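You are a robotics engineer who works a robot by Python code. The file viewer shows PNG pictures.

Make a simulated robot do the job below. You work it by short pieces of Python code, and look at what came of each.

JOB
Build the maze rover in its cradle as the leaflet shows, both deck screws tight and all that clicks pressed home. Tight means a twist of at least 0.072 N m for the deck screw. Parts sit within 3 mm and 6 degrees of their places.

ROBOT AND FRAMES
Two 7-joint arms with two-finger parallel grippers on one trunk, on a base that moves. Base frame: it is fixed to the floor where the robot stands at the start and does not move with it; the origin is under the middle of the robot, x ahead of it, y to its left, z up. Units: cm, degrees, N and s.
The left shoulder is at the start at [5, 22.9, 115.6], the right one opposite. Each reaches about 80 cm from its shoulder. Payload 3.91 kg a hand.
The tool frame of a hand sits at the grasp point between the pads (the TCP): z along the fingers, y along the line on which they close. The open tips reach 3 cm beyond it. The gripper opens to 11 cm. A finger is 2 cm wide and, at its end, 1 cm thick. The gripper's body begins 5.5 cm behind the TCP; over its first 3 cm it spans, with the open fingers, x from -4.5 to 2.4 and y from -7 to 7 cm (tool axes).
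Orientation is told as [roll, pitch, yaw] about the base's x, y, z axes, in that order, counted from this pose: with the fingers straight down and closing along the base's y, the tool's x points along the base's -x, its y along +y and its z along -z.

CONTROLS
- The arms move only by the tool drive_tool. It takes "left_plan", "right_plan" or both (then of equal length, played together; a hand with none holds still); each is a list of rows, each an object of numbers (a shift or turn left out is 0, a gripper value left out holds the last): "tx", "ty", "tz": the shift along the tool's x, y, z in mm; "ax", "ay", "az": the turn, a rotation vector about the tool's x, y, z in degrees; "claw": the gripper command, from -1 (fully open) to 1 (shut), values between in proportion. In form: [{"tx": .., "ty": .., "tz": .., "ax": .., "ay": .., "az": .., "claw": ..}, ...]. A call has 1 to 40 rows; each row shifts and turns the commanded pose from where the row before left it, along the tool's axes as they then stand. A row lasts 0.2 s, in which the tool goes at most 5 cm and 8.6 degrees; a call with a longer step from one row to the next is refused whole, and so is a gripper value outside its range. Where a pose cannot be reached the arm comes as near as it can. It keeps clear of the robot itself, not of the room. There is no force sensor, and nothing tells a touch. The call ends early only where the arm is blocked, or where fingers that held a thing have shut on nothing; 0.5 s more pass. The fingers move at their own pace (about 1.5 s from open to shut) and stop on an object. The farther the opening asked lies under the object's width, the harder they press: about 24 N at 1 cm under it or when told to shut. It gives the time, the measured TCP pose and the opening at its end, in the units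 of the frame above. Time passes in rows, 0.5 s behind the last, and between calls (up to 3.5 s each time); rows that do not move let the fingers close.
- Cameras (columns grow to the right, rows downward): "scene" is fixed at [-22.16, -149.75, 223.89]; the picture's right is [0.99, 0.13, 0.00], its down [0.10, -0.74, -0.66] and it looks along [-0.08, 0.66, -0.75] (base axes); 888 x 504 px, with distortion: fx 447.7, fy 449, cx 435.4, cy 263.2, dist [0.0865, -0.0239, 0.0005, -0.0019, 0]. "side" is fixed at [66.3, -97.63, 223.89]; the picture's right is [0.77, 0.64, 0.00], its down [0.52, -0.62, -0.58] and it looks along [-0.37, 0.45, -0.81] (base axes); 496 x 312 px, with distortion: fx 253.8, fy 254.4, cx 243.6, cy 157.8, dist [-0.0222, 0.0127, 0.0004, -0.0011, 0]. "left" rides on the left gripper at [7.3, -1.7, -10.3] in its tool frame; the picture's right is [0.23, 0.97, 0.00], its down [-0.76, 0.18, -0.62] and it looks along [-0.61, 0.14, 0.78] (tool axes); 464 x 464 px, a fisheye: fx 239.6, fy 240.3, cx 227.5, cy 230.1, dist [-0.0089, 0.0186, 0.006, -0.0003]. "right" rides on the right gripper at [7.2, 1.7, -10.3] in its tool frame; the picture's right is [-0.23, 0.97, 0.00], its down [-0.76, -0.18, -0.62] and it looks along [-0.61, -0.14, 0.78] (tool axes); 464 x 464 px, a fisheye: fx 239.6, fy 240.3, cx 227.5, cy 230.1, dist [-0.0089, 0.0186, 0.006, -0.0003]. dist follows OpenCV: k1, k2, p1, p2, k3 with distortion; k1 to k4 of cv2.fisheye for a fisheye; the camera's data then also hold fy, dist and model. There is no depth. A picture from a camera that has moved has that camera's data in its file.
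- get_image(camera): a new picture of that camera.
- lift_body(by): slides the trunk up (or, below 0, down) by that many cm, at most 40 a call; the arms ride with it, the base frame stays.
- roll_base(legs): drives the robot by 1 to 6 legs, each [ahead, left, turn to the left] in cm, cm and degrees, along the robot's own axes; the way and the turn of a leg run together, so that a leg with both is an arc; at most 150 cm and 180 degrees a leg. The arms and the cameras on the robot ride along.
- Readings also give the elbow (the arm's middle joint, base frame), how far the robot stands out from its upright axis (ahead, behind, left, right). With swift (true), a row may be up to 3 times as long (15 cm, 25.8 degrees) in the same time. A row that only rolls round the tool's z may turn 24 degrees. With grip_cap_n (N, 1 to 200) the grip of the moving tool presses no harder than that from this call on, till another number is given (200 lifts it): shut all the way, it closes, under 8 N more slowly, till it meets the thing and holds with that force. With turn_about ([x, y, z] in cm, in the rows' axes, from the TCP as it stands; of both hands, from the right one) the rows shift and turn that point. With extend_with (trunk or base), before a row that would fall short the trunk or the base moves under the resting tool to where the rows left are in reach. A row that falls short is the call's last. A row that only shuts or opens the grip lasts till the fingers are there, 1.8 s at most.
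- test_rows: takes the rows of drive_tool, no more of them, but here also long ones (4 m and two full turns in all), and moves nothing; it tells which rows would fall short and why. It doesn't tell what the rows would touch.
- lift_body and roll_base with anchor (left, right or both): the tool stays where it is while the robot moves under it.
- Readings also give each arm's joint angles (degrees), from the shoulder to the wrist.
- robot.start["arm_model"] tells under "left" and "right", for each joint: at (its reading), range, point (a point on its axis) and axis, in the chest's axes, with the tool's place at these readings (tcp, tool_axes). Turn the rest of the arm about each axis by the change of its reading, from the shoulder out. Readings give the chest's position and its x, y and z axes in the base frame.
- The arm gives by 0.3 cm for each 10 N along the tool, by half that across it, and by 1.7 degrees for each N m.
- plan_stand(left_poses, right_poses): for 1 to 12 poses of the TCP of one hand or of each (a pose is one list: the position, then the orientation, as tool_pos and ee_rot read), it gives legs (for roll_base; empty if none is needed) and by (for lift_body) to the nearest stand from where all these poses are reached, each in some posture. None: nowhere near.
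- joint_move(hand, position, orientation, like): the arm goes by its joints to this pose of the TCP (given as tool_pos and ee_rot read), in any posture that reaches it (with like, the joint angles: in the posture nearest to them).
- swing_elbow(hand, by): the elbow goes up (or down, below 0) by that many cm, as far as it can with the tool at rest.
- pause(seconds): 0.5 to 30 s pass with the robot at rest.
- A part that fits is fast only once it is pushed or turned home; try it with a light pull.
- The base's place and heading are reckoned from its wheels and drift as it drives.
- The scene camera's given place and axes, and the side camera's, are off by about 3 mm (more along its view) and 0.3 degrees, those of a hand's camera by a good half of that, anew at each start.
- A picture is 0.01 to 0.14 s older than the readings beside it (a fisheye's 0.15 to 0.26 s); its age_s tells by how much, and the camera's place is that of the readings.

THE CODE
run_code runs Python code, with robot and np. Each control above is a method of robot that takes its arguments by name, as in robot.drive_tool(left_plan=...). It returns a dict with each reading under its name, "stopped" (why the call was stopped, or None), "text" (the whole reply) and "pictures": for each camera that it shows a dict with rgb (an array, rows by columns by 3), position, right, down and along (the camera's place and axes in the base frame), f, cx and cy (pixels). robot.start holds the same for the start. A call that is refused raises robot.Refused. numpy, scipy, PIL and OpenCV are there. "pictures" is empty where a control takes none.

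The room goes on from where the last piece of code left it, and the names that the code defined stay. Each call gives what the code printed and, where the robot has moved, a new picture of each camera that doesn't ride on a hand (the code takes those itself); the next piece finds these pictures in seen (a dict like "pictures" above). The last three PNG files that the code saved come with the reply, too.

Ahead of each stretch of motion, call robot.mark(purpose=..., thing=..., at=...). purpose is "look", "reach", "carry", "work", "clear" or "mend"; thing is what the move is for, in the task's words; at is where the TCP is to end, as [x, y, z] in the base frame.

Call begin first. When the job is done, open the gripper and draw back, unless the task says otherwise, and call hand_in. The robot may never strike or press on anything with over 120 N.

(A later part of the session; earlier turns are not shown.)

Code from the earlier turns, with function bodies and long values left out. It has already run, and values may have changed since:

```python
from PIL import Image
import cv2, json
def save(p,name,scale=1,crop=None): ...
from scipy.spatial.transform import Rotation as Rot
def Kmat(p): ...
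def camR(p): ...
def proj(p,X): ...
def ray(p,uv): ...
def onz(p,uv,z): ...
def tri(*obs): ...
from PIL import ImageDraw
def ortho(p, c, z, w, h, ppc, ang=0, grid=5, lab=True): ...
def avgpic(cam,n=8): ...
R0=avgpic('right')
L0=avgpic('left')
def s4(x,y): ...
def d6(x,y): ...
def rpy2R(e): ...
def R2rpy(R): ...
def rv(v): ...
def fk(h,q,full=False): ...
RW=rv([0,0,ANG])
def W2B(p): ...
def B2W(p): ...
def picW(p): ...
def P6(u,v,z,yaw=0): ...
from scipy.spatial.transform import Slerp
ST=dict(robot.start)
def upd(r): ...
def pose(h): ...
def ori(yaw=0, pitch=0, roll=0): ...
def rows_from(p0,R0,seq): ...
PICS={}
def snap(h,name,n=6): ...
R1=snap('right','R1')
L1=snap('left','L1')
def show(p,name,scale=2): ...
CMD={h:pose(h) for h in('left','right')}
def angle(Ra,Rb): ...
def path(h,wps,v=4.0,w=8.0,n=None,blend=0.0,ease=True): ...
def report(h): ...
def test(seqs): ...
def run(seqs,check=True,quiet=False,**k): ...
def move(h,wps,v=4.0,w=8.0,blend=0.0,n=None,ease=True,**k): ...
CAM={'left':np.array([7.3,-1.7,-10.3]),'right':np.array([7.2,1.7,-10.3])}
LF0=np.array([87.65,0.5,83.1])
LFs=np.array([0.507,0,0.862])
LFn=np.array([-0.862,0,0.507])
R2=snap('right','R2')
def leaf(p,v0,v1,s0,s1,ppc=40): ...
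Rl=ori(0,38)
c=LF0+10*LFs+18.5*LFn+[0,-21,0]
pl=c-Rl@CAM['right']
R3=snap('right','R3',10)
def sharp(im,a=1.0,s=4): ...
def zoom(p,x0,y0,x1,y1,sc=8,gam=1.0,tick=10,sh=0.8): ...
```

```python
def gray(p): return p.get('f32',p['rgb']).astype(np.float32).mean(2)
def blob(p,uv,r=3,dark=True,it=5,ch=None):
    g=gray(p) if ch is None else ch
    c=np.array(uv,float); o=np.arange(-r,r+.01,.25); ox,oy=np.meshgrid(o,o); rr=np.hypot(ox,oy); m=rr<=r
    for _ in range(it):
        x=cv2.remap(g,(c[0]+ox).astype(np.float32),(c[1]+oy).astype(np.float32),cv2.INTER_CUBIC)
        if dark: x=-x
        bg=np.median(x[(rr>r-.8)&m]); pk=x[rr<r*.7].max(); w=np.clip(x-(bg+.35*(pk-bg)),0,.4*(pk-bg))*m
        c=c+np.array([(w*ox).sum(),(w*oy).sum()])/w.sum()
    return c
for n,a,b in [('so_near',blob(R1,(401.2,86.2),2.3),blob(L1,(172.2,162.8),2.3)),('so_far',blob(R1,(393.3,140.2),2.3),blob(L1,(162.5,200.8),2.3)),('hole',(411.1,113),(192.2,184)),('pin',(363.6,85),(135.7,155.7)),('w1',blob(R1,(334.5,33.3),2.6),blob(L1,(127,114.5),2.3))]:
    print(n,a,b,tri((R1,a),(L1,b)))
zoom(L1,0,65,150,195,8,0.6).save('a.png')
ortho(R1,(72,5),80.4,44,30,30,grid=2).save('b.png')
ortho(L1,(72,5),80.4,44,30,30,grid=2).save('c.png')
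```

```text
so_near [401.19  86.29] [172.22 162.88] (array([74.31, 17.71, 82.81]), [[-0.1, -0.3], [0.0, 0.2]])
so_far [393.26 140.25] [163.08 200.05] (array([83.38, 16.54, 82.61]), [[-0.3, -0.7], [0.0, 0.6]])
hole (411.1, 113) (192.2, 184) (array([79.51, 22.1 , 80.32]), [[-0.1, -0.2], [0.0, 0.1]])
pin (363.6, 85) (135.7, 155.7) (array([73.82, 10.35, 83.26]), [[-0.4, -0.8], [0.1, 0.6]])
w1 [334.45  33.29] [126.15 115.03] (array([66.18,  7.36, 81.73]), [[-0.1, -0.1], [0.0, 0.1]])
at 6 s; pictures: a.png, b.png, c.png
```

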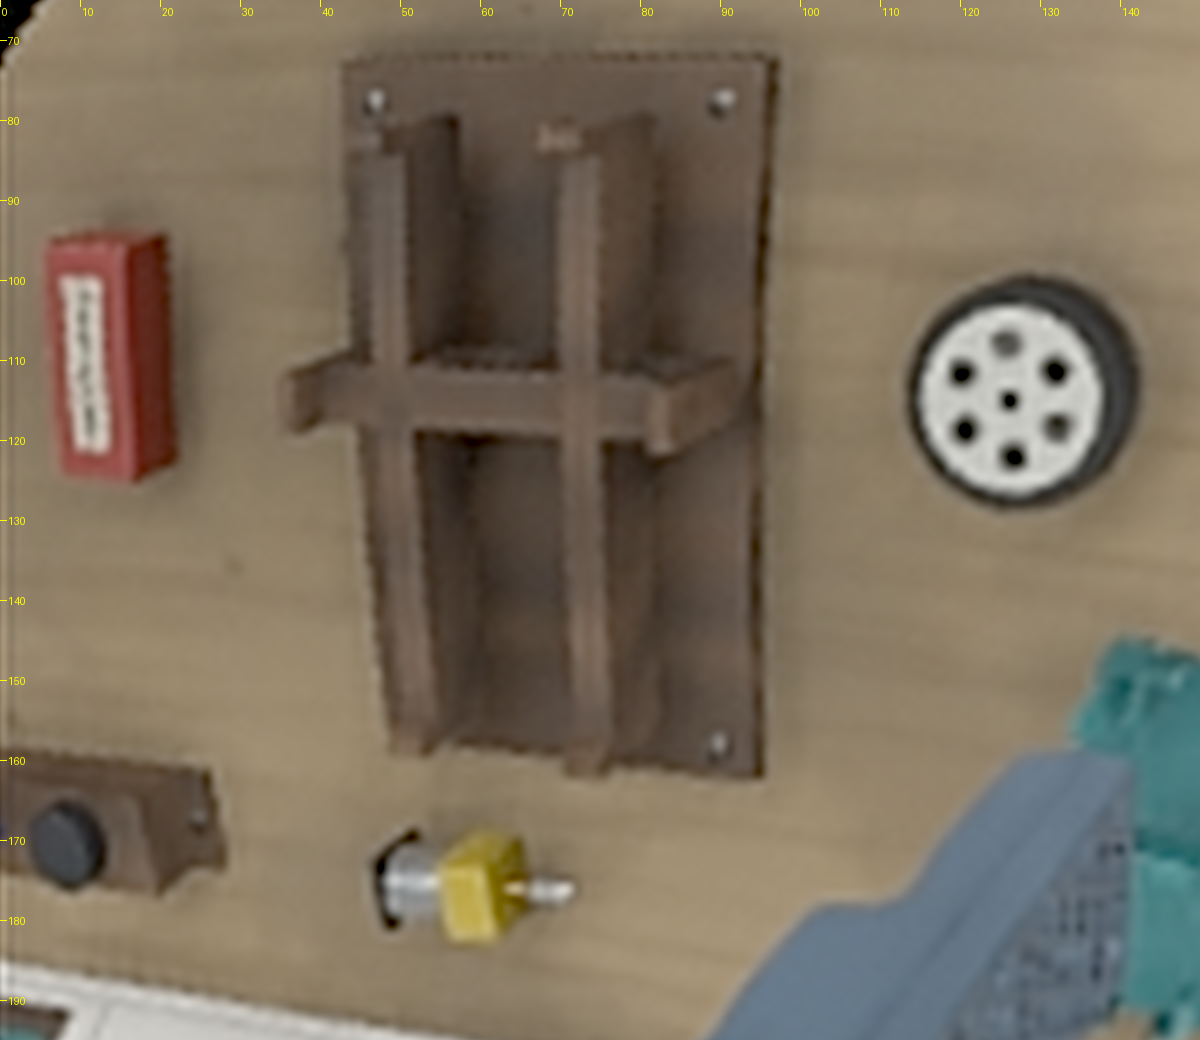

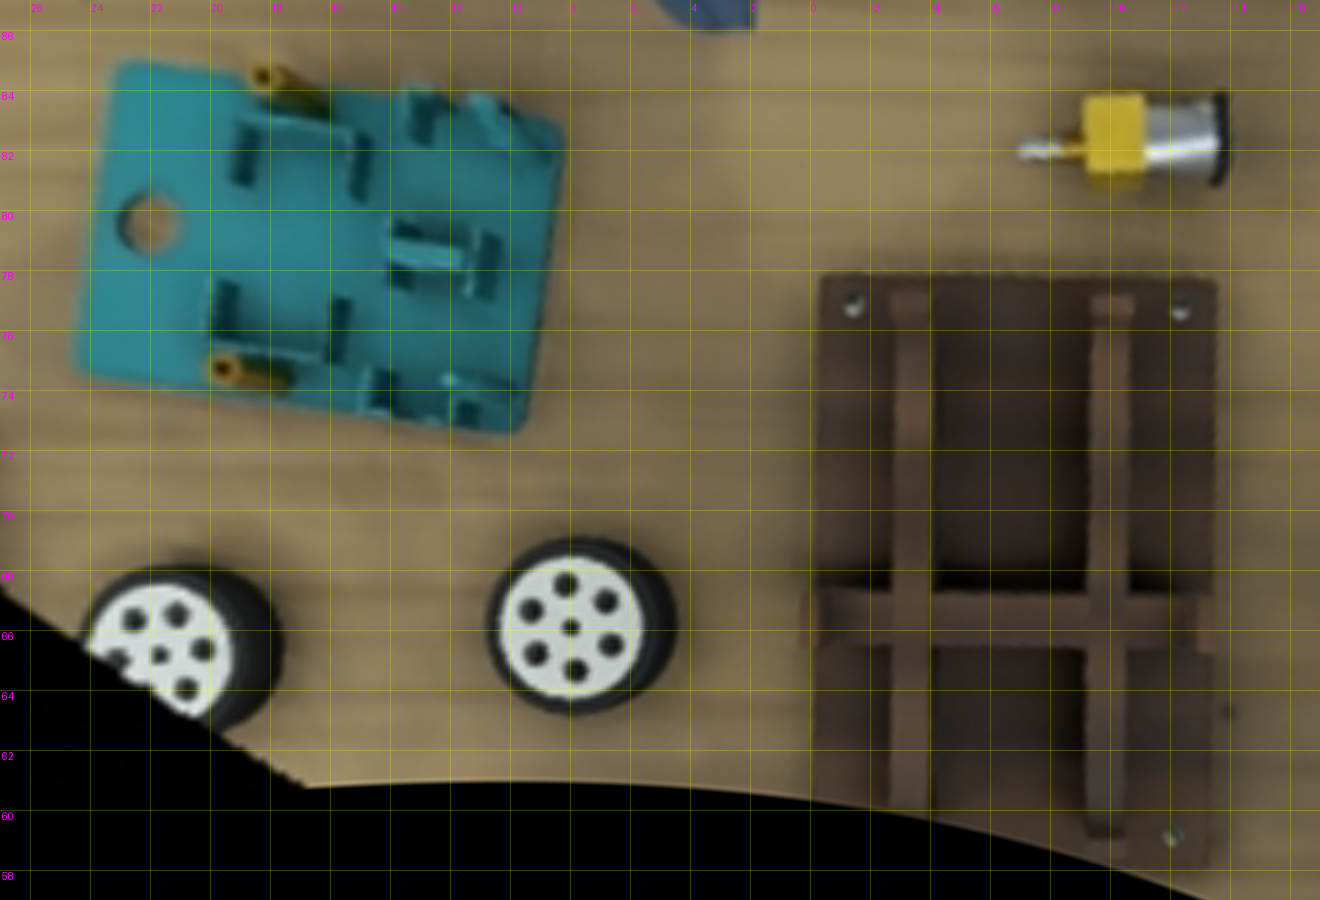

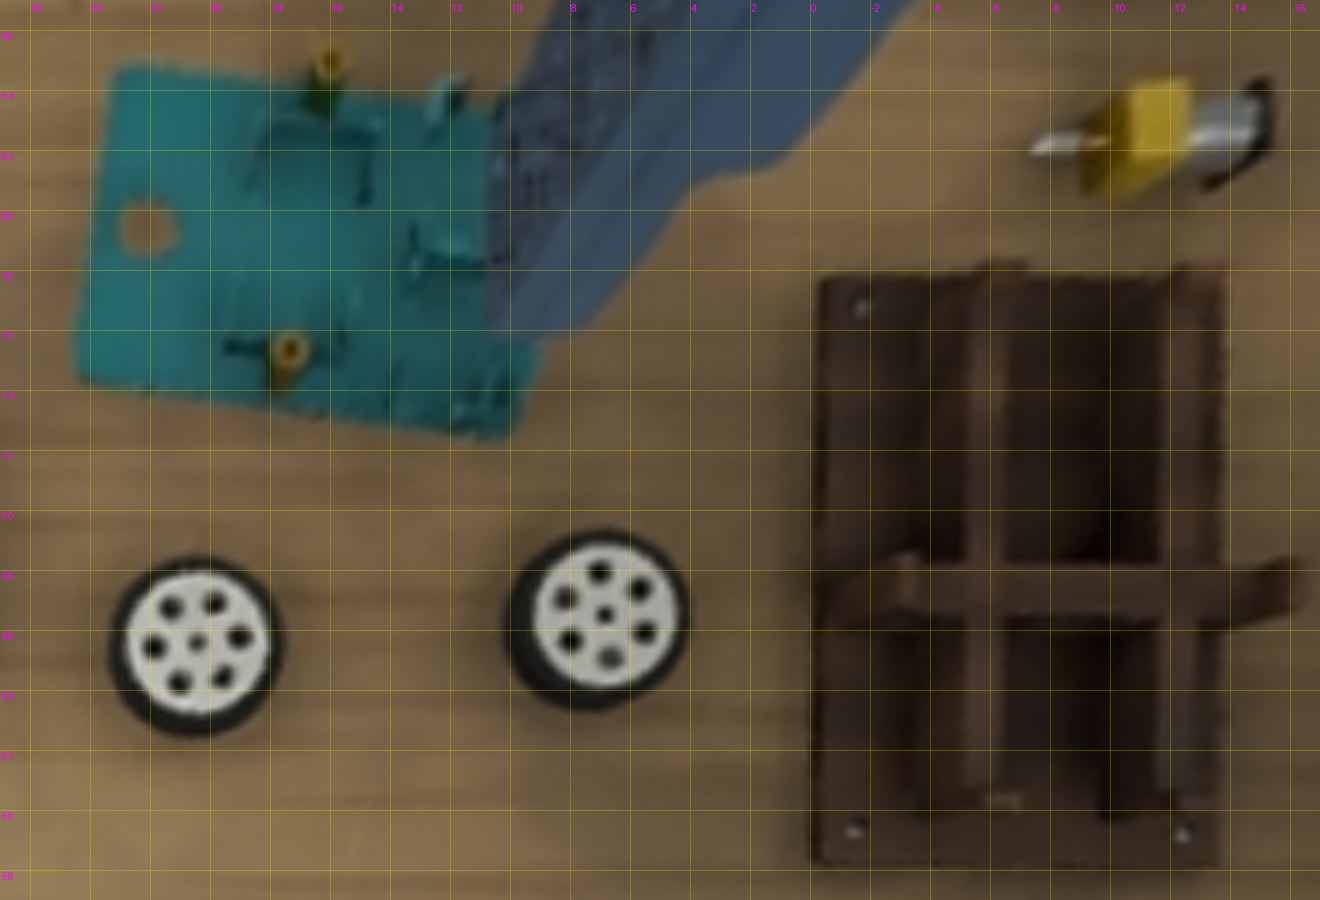

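```python
def T2W(p,X): return p['tp']+np.asarray(X,float)@p['tR'].T
def W2T(p,X): return (np.asarray(X,float)-p['tp'])@p['tR']
def box(x0,x1,y0,y1,z0,z1):
    a=[[x0,y0],[x1,y0],[x1,y1],[x0,y1],[x0,y0]]
    return [np.array([q+[z] for q in a],float) for z in(z0,z1)]+[np.array([q+[z0],q+[z1]],float) for q in a[:4]]
def rect(x0,x1,y0,y1,z): return box(x0,x1,y0,y1,z,z)[:1]
def circ(c,r,ax=2,n=32):
    t=np.linspace(0,2*np.pi,n+1); X=np.zeros((n+1,3)); i,j=[(1,2),(2,0),(0,1)][ax]; X[:,i]=r*np.cos(t); X[:,j]=r*np.sin(t); return [X+np.array(c,float)]
def dens(L,d=0.25):
    o=[L[0]]
    for a,b in zip(L[:-1],L[1:]):
        n=max(1,int(np.linalg.norm(b-a)/d)); o+=[a+(b-a)*(i+1)/n for i in range(n)]
    return np.array(o)
def over(p,lines,bb=None,sc=None,gam=0.8,col=(255,0,255,200),pad=10,lines2=None,sh=0.8,size=1100):
    U=[proj(p,dens(L)) for L in lines]
    if bb is None:
        A=np.concatenate(U); bb=np.r_[np.floor(A.min(0))-pad,np.ceil(A.max(0))+pad]; bb=np.clip(bb,0,p['rgb'].shape[1])
    sc=sc or size/max(bb[2]-bb[0],(bb[3]-bb[1])*1.15)
    im=zoom(p,*bb,sc,gam,sh=sh); d=ImageDraw.Draw(im,'RGBA')
    for u in U: d.line([tuple(x) for x in (u-np.array(bb[:2]))*sc],fill=col)
    for L in lines2 or []: d.line([tuple(x) for x in (proj(p,dens(L))-np.array(bb[:2]))*sc],fill=(255,255,0,200))
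    return im
def xf(lines,p,R): return [np.asarray(p)+L@R.T for L in lines]
def fingers(g): return box(-1,1,g/2,g/2+1,-5.5,3)+box(-1,1,-g/2-1,-g/2,-5.5,3)
for p,n in((R2,'a.png'),(L1,'b.png')):
    over(p,xf(fingers(11)+box(-4.5,2.4,-7,7,-8.5,-5.5),p['tp'],p['tR']),(0,140,464,400),3,0.6).save(n)
    print(W2T(p,p['position']), camR(p).T@p['tR'])
def onplane(p,uv,P0,n):
    r=ray(p,uv); t=np.dot(np.asarray(P0)-p['position'],n)/(r@np.asarray(n)); return (p['position']+r*t[:,None]).squeeze()
for x in (2.4,3): print(W2T(R2,onplane(R2,[(52,326),(423,274),(30,385),(458,372),(417,293),(52,333)],T2W(R2,[x,0,0]),R2['tR'][:,0])))
save(seen['scene'],'c.png',8,(570,40,820,220))
```

```text
[  7.48   1.68 -10.16] [[-0.23  0.97 -0.  ]
 [-0.76 -0.18 -0.62]
 [-0.61 -0.14  0.78]]
[  7.25  -1.73 -10.22] [[ 0.22  0.97 -0.  ]
 [-0.76  0.17 -0.62]
 [-0.61  0.14  0.78]]
[[ 2.4  -5.87 -7.21]
 [ 2.4   5.9  -7.07]
 [ 2.4  -5.77 -9.47]
 [ 2.4   5.42 -9.77]
 [ 2.4   5.39 -7.56]
 [ 2.4  -5.69 -7.49]]
[[ 3.   -4.98 -7.56]
 [ 3.    5.41 -7.43]
 [ 3.   -4.89 -9.55]
 [ 3.    4.98 -9.81]
 [ 3.    4.95 -7.87]
 [ 3.   -4.82 -7.81]]
at 6 s; pictures: a.png, b.png, c.png
```

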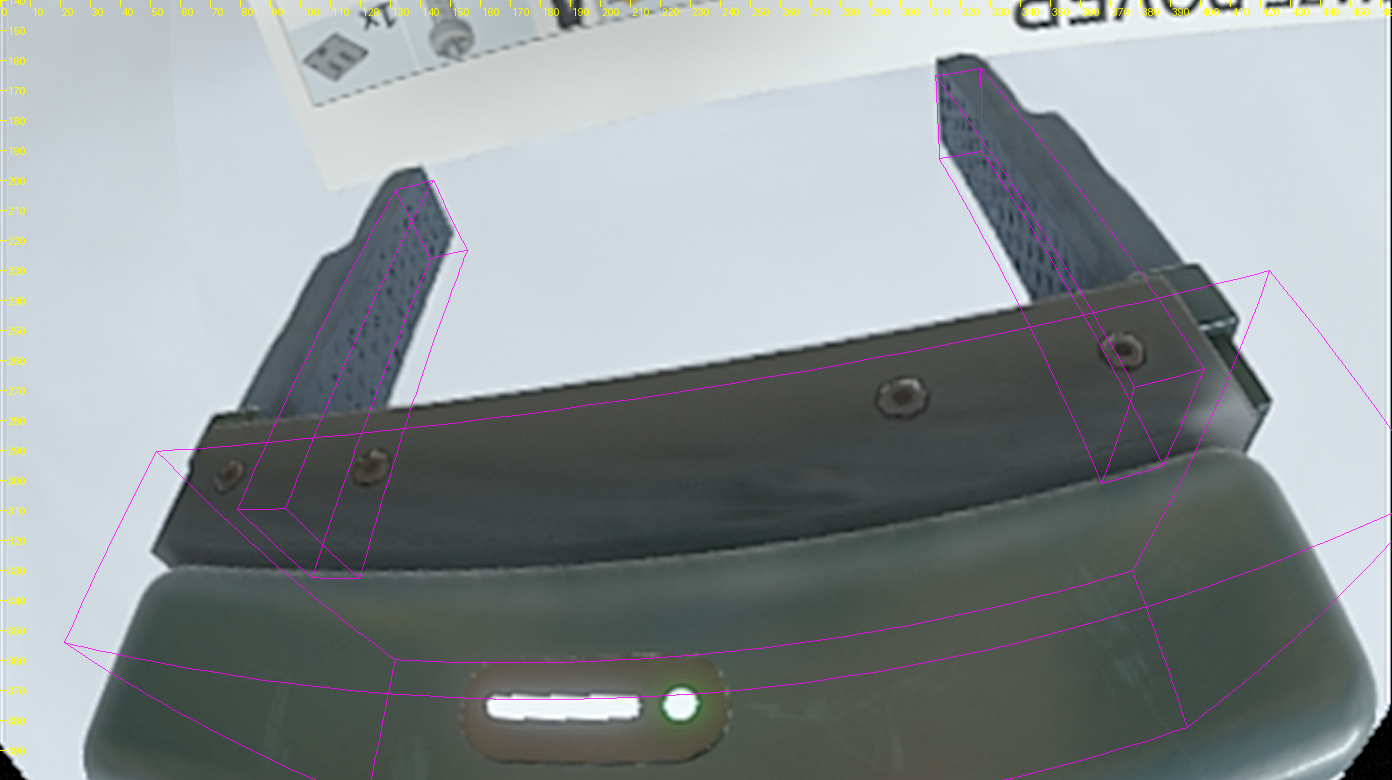

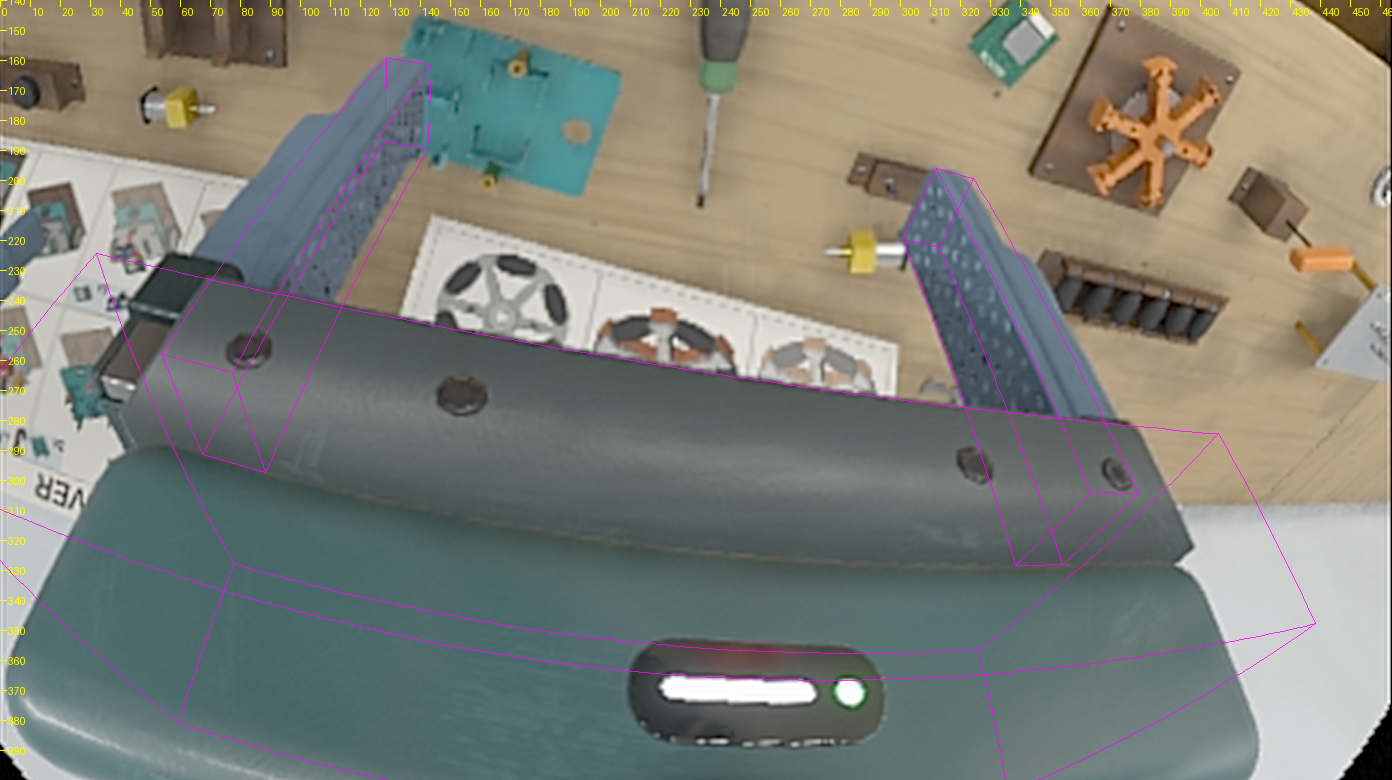

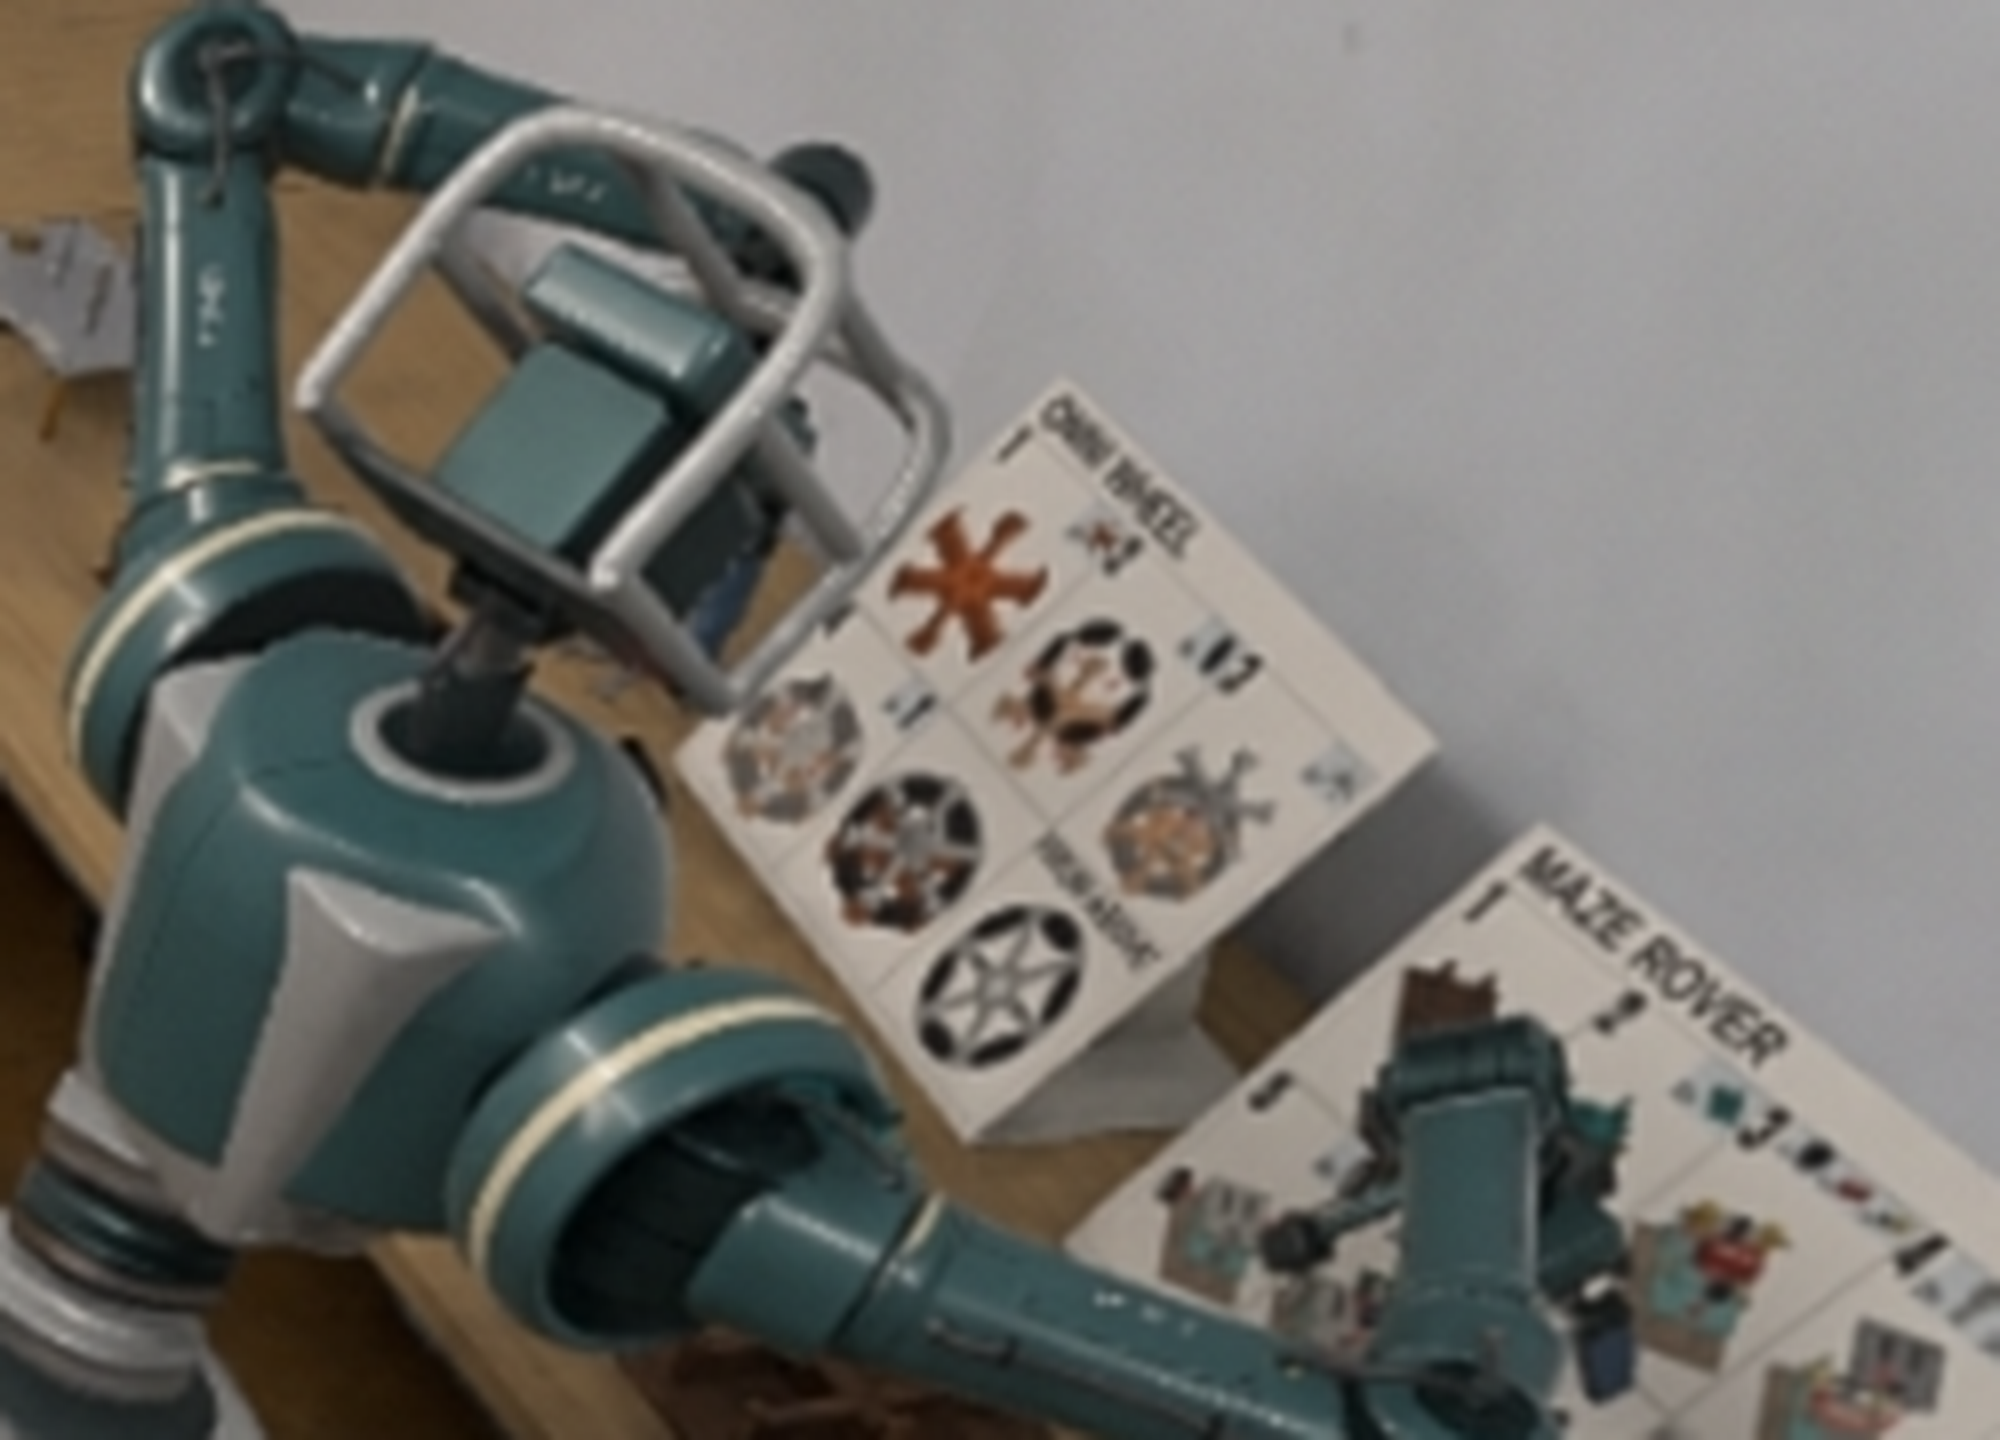

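```python
Rn=snap('right','R3b',10); Ln=snap('left','L1b',10)
for p in (R1,R2,R3,Rn,L1,Ln): print(p['position'],W2T(p,p['position']),np.degrees(Rot.from_matrix(p['tR'].T@camR(p)).as_rotvec()),p['age_s'])
for h,p in(('right',R0),('left',L0)):
    Rt=rpy2R(robot.start[h+'_ee_rot']); print(Rt.T@(p['position']-robot.start[h+'_tool_pos']),np.degrees(Rot.from_matrix(Rt.T@camR(p)).as_rotvec()))
for s in(1,-1):
    print('nominal',np.degrees(Rot.from_matrix(camR(dict(right=[.23*s,.97,0],down=[-.76,.18*s,-.62],along=[-.61,.14*s,.78]))).as_rotvec()))
print(cv2.phaseCorrelate(gray(R3)[40:160,100:400],gray(Rn)[40:160,100:400]),cv2.phaseCorrelate(gray(L1)[40:150,60:400],gray(Ln)[40:150,60:400]))
print(np.abs(gray(R3)-gray(Rn)).mean(),np.abs(gray(L1)-gray(Ln))[40:150,60:400].mean())
print(blob(L1,(126.15,115),2.3),blob(Ln,(126.15,115),2.3))
```

```text
[ 69.12  -8.49 116.72] [  7.19   1.61 -10.22] [-27.41 -34.68  98.66] 0.194
[ 81.9  -25.3  109.97] [  7.48   1.68 -10.16] [-27.53 -34.48  98.79] 0.173
[ 76.75 -20.66 100.91] [  7.18   1.64 -10.22] [-27.37 -34.47  98.77] 0.175
[ 76.75 -20.66 100.91] [  7.18   1.64 -10.22] [-27.37 -34.47  98.77] 0.175
[ 54.98  24.35 125.39] [  7.25  -1.73 -10.22] [-32.64 -25.87  73.95] 0.191
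[ 55.    24.35 125.4 ] [  7.24  -1.74 -10.21] [-32.66 -25.87  73.94] 0.171
[  7.12   1.61 -10.2 ] [-27.55 -34.45  98.77]
[  7.28  -1.66 -10.27] [-32.49 -25.77  73.74]
nominal [-32.5  -25.86  73.61]
nominal [-27.49 -34.55  98.89]
((-0.0023151820999487427, -0.00014419583591518403), 1.00080898171001) ((-0.2132759974886369, -0.49107318223185104), 0.9977091779532256)
0.71689004 3.9097335
[126.16 115.04] [125.9  114.52]
at 6 s; pictures: none, as the robot has not moved
```

```python
from scipy.optimize import least_squares
L1=Ln; PICS.pop('L1'); PICS.pop('R3b')
def chest():
    return B2W(ST['chest position']), RW.T@np.array(ST['chest axes']).T
def ik(h,p,R,ez,q0):
    """ez: elbow height (work frame)"""
    c,Rc=chest(); pc=Rc.T@(np.array(p)-c); Rr=Rc.T@R
    def f(q):
        a,b,P,A=fk(h,q,True)
        return np.r_[a-pc,np.degrees(Rot.from_matrix(b@Rr.T).as_rotvec())*.3,(P[3][2]+c[2]-ez)*.05]
    s=least_squares(f,q0); return s.x,np.abs(s.fun[:6]).max(),c+Rc@fk(h,s.x,True)[2][3]
print(chest())
print(ik('left',[78.3,11.5,92],ori(-7),110,[70,30,80,70,-70,90,-130]))
print(ik('left',[72.5,-7,88],ori(89),110,[70,30,80,70,-70,90,-30]))
def Rz(a): return rv([0,0,a])
def localview(p,o,R,z,x0,x1,y0,y1,ppc=60,gam=0.8,grid=1,sh=1.0):
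    """view of local plane z; picture up = local +x, left = local +y"""
    W,H=int((y1-y0)*ppc),int((x1-x0)*ppc); jj,ii=np.meshgrid(np.arange(W),np.arange(H))
    X=np.stack([x1-ii/ppc,y1-jj/ppc,np.full(ii.shape,z)],-1)@R.T+np.asarray(o)
    uv=proj(p,X).astype(np.float32); x=cv2.remap(p['f32'].astype(np.float32),uv[...,0],uv[...,1],cv2.INTER_LANCZOS4)
    s=1/np.linalg.norm(uv[H//2,W//2+1]-uv[H//2,W//2]); x=x+sh*(x-cv2.GaussianBlur(x,(0,0),s*.9))
    im=Image.fromarray((255*(np.clip(x,0,255)/255)**gam).astype(np.uint8)); d=ImageDraw.Draw(im,'RGBA')
    if grid:
        for g in np.arange(np.ceil(x0/grid)*grid,x1,grid): d.line([(0,(x1-g)*ppc),(W,(x1-g)*ppc)],fill=(255,255,0,55)); d.text((2,(x1-g)*ppc),f'{g:.4g}',fill=(255,0,255,255))
        for g in np.arange(np.ceil(y0/grid)*grid,y1,grid): d.line([((y1-g)*ppc,0),((y1-g)*ppc,H)],fill=(255,255,0,55)); d.text(((y1-g)*ppc+1,2),f'{g:.4g}',fill=(255,0,255,255))
    return im
# chassis frame: +x toward the motor end (as +u in the cradle)
ch_o=np.array([78.75,16.35,80.0]); ch_R=Rz(-97.4)
localview(R1,ch_o,ch_R,0.3,-8.5,8.5,-7,7).save('a.png'); localview(R1,ch_o,ch_R,1.5,-8.5,8.5,-7,7).save('b.png'); localview(L1,ch_o,ch_R,0.3,-8.5,8.5,-7,7).save('c.png')
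```

```text
(array([ 29.72,  -0.04, 115.67]), array([[ 1.  ,  0.01,  0.  ],
       [-0.01,  1.  ,  0.  ],
       [ 0.  , -0.  ,  1.  ]]))
(array([ 69.53, -58.02,  70.28,  92.66, -79.43, 267.4 , -38.91]), np.float64(3.552713678800501e-14), array([ 51.8 ,  -2.69, 110.  ]))
(array([ 47.24, -74.74,  52.01,  81.87, -80.31, 275.1 ,  85.67]), np.float64(7.638334409421077e-14), array([ 42.58,  -6.78, 110.  ]))
at 6 s; pictures: a.png, b.png, c.png
```

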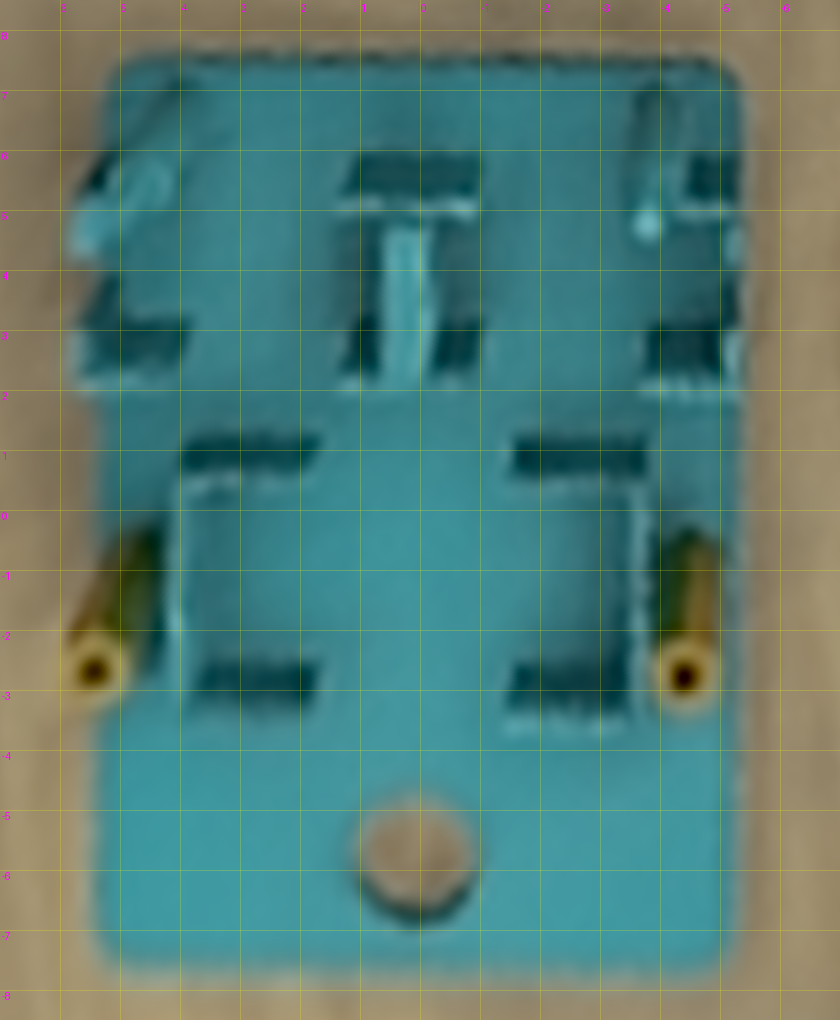

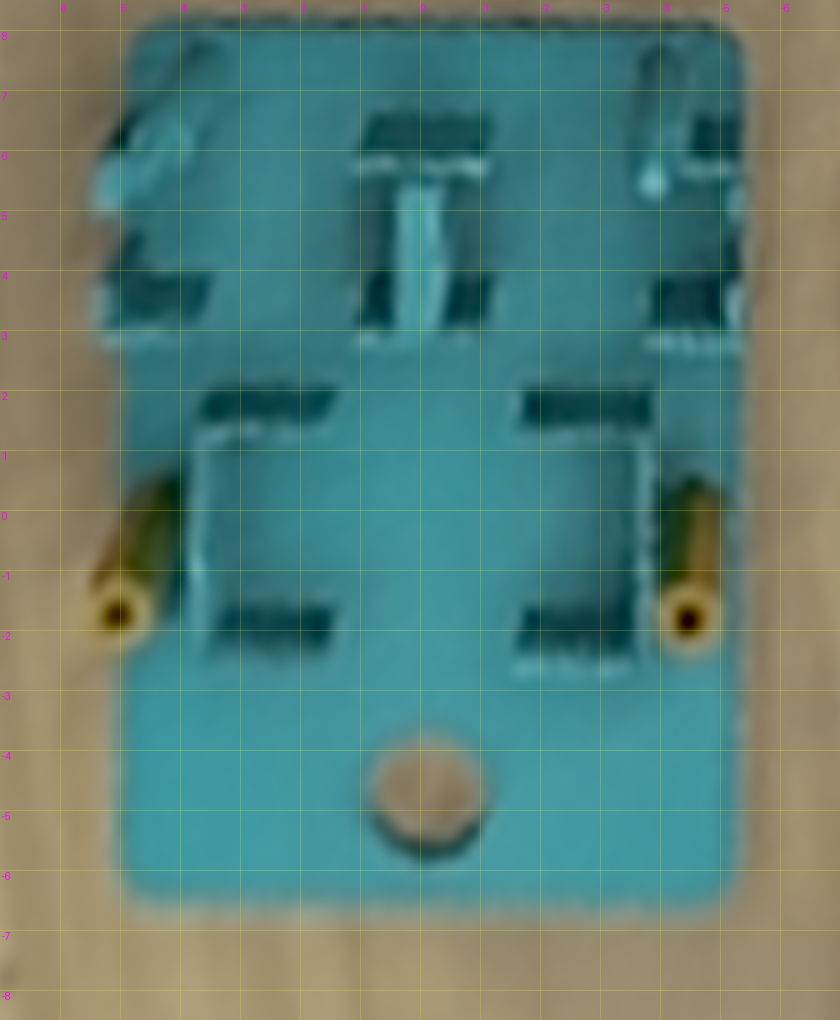

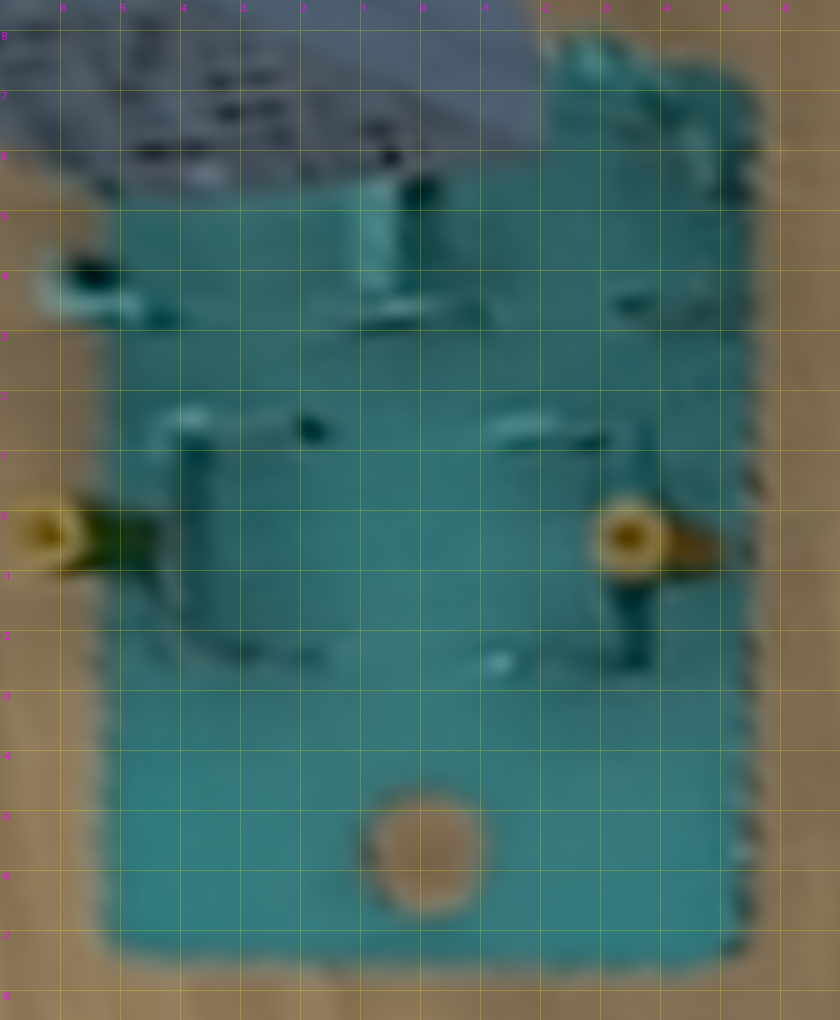

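```python
def mark(purpose,thing,p): robot.mark(purpose=purpose,thing=thing,at=[float(x) for x in W2B(p)])
def jmove(h,p,R,like):
    r=robot.joint_move(hand=h,position=[float(x) for x in W2B(p)],orientation=[float(x) for x in R2rpy(RW@R)],like=[float(x) for x in like]); upd(r)
    CMD[h]=(np.array(p,float),R.copy()); report(h)
    if r['stopped']: print(r['text'])
    return r
g=ch_o+ch_R@[4.45,0,3.45]; Rg=ori(-7.4)
q,e,el=ik('left',g+[0,0,9],Rg,115,[85,27,-80,90,-86,90,-130]); print(q,e,el)
mark('reach','the chassis',g)
jmove('left',g+[0,0,9],Rg,q)
L2=snap('left','L2',10); show(L2,'l.png')
print(W2T(L2,L2['position']))
localview(L2,ch_o,ch_R,0.3,-8.5,8.5,-7,7).save('a.png')
```

```text
[  89.05   32.14  -96.26   93.4   -91.22   83.3  -125.38] 8.704148513061227e-13 [ 62.44  37.32 115.  ]
t=10.7 left at [78.27 12.04 92.53] rpy [-0.2  0.1 -7.6] err [0.09 0.1  0.08] rot [-0.19  0.13 -0.2 ] gap 11.0 q [88.5, 32.2, -95.4, 93.2, -91.4, 83.7, -125.9] elbow [ 62.42  37.37 114.73] chest z 115.77
[  7.22  -1.79 -10.32]
at 11 s; pictures: scene, side, l.png, a.png
```

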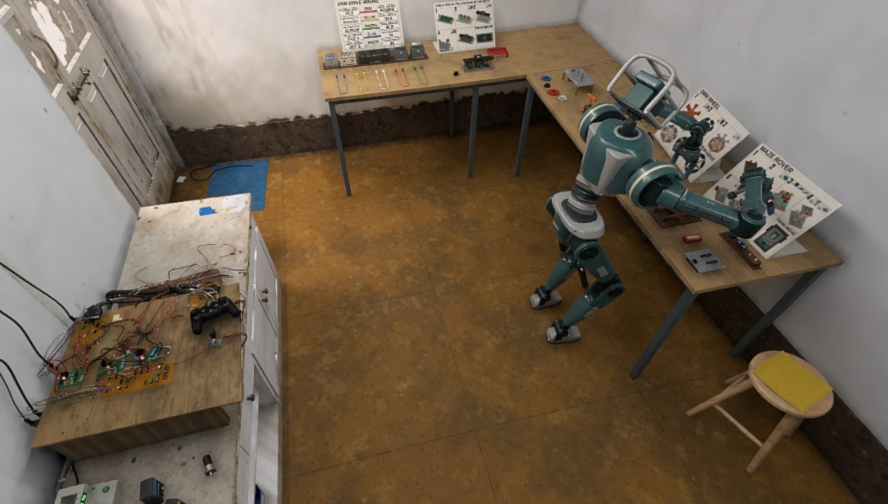

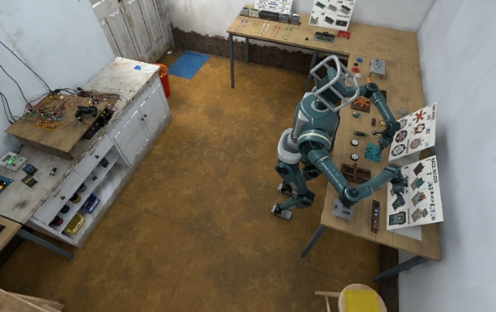

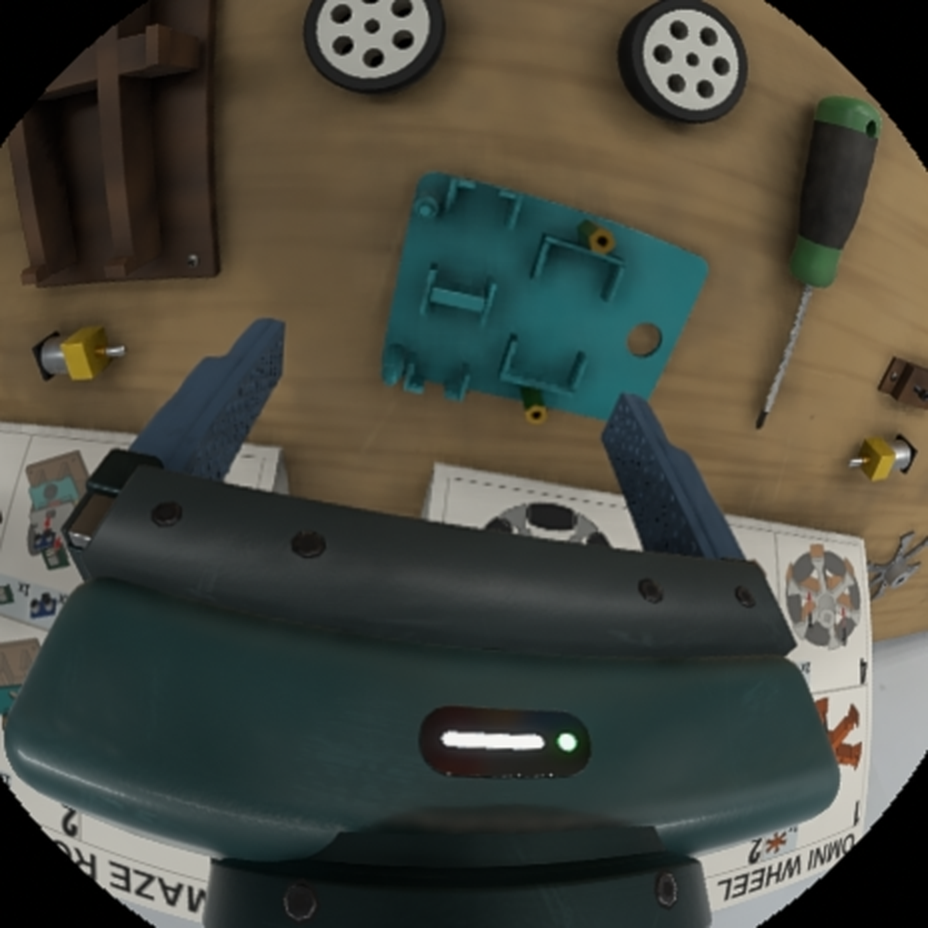

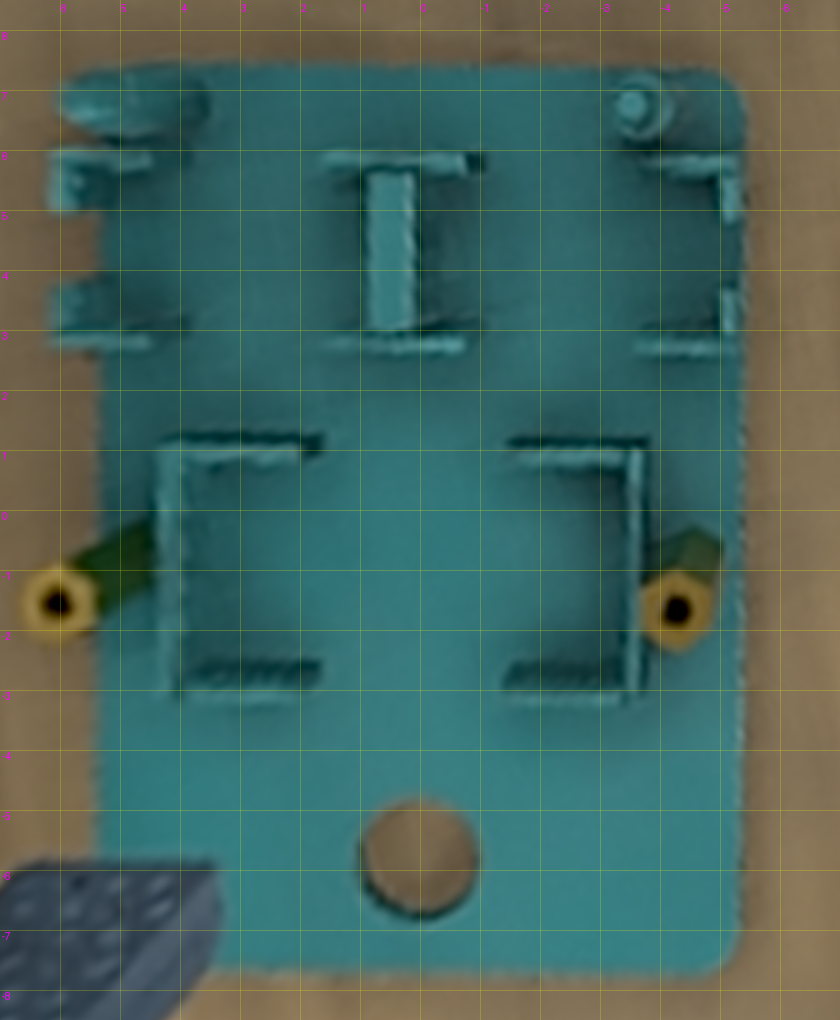

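```python
def soft(seq,h=None,frac=0.12):
    """split the last row so that the hand arrives gently"""
    a=seq[-2] if len(seq)>1 else CMD[h]; b=seq[-1]
    R=Slerp([0,1],Rot.from_matrix(np.array([a[1],b[1]])))([1-frac]).as_matrix()[0]
    return seq[:-1]+[(a[0]+(b[0]-a[0])*(1-frac),R,b[2]),b]
def withgap(seq,g,start=0): return [(p,R,(g if i>=start else None)) for i,(p,R,_) in enumerate(seq)]
ch_o=ch_o+ch_R@[-0.08,0,0]; ch_R=Rz(-97.7)
g=ch_o+ch_R@[4.5,0,3.5]; Rg=ori(-7.7)
sr=soft(path('right',[([66,-26,97],ori(0))],v=4.5)); n=len(sr)
sl=withgap(soft(path('left',[(g,Rg)],n=n-1)),4.4)
print(n,len(sl))
mark('reach','the chassis',g)
run({'left':sl,'right':withgap(sr,6.0)})
L3=snap('left','L3',10); R4=snap('right','R4',10); show(L3,'l.png'); show(R4,'r.png')
print(W2T(L3,L3['position']),W2T(R4,R4['position']))
localview(L3,ch_o,ch_R,0.3,-8.5,8.5,-7,7).save('a.png')
```

```text
8 8
t=12.7 left at [78.32 11.98 83.55] rpy [ 0.2  0.2 -7.6] err [0.16 0.01 0.05] rot [0.22 0.17 0.1 ] gap 4.36 q [79.9, 29.7, -99.5, 88.0, -98.5, 75.5, -126.8] elbow [ 62.43  35.82 110.67] chest z 115.77
t=12.7 right at [ 65.93 -26.06  97.01] rpy [-0.1  0.   0.2] err [-0.07 -0.06  0.01] rot [-0.1 -0.   0.2] gap 6.0 q [82.5, 65.5, -80.7, 125.2, -91.2, 93.9, -121.4] elbow [ 48.84 -50.58 114.18] chest z 115.77
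[  7.19  -1.78 -10.23] [  7.18   1.61 -10.2 ]
at 13 s; pictures: scene, side, l.png, r.png, a.png
```

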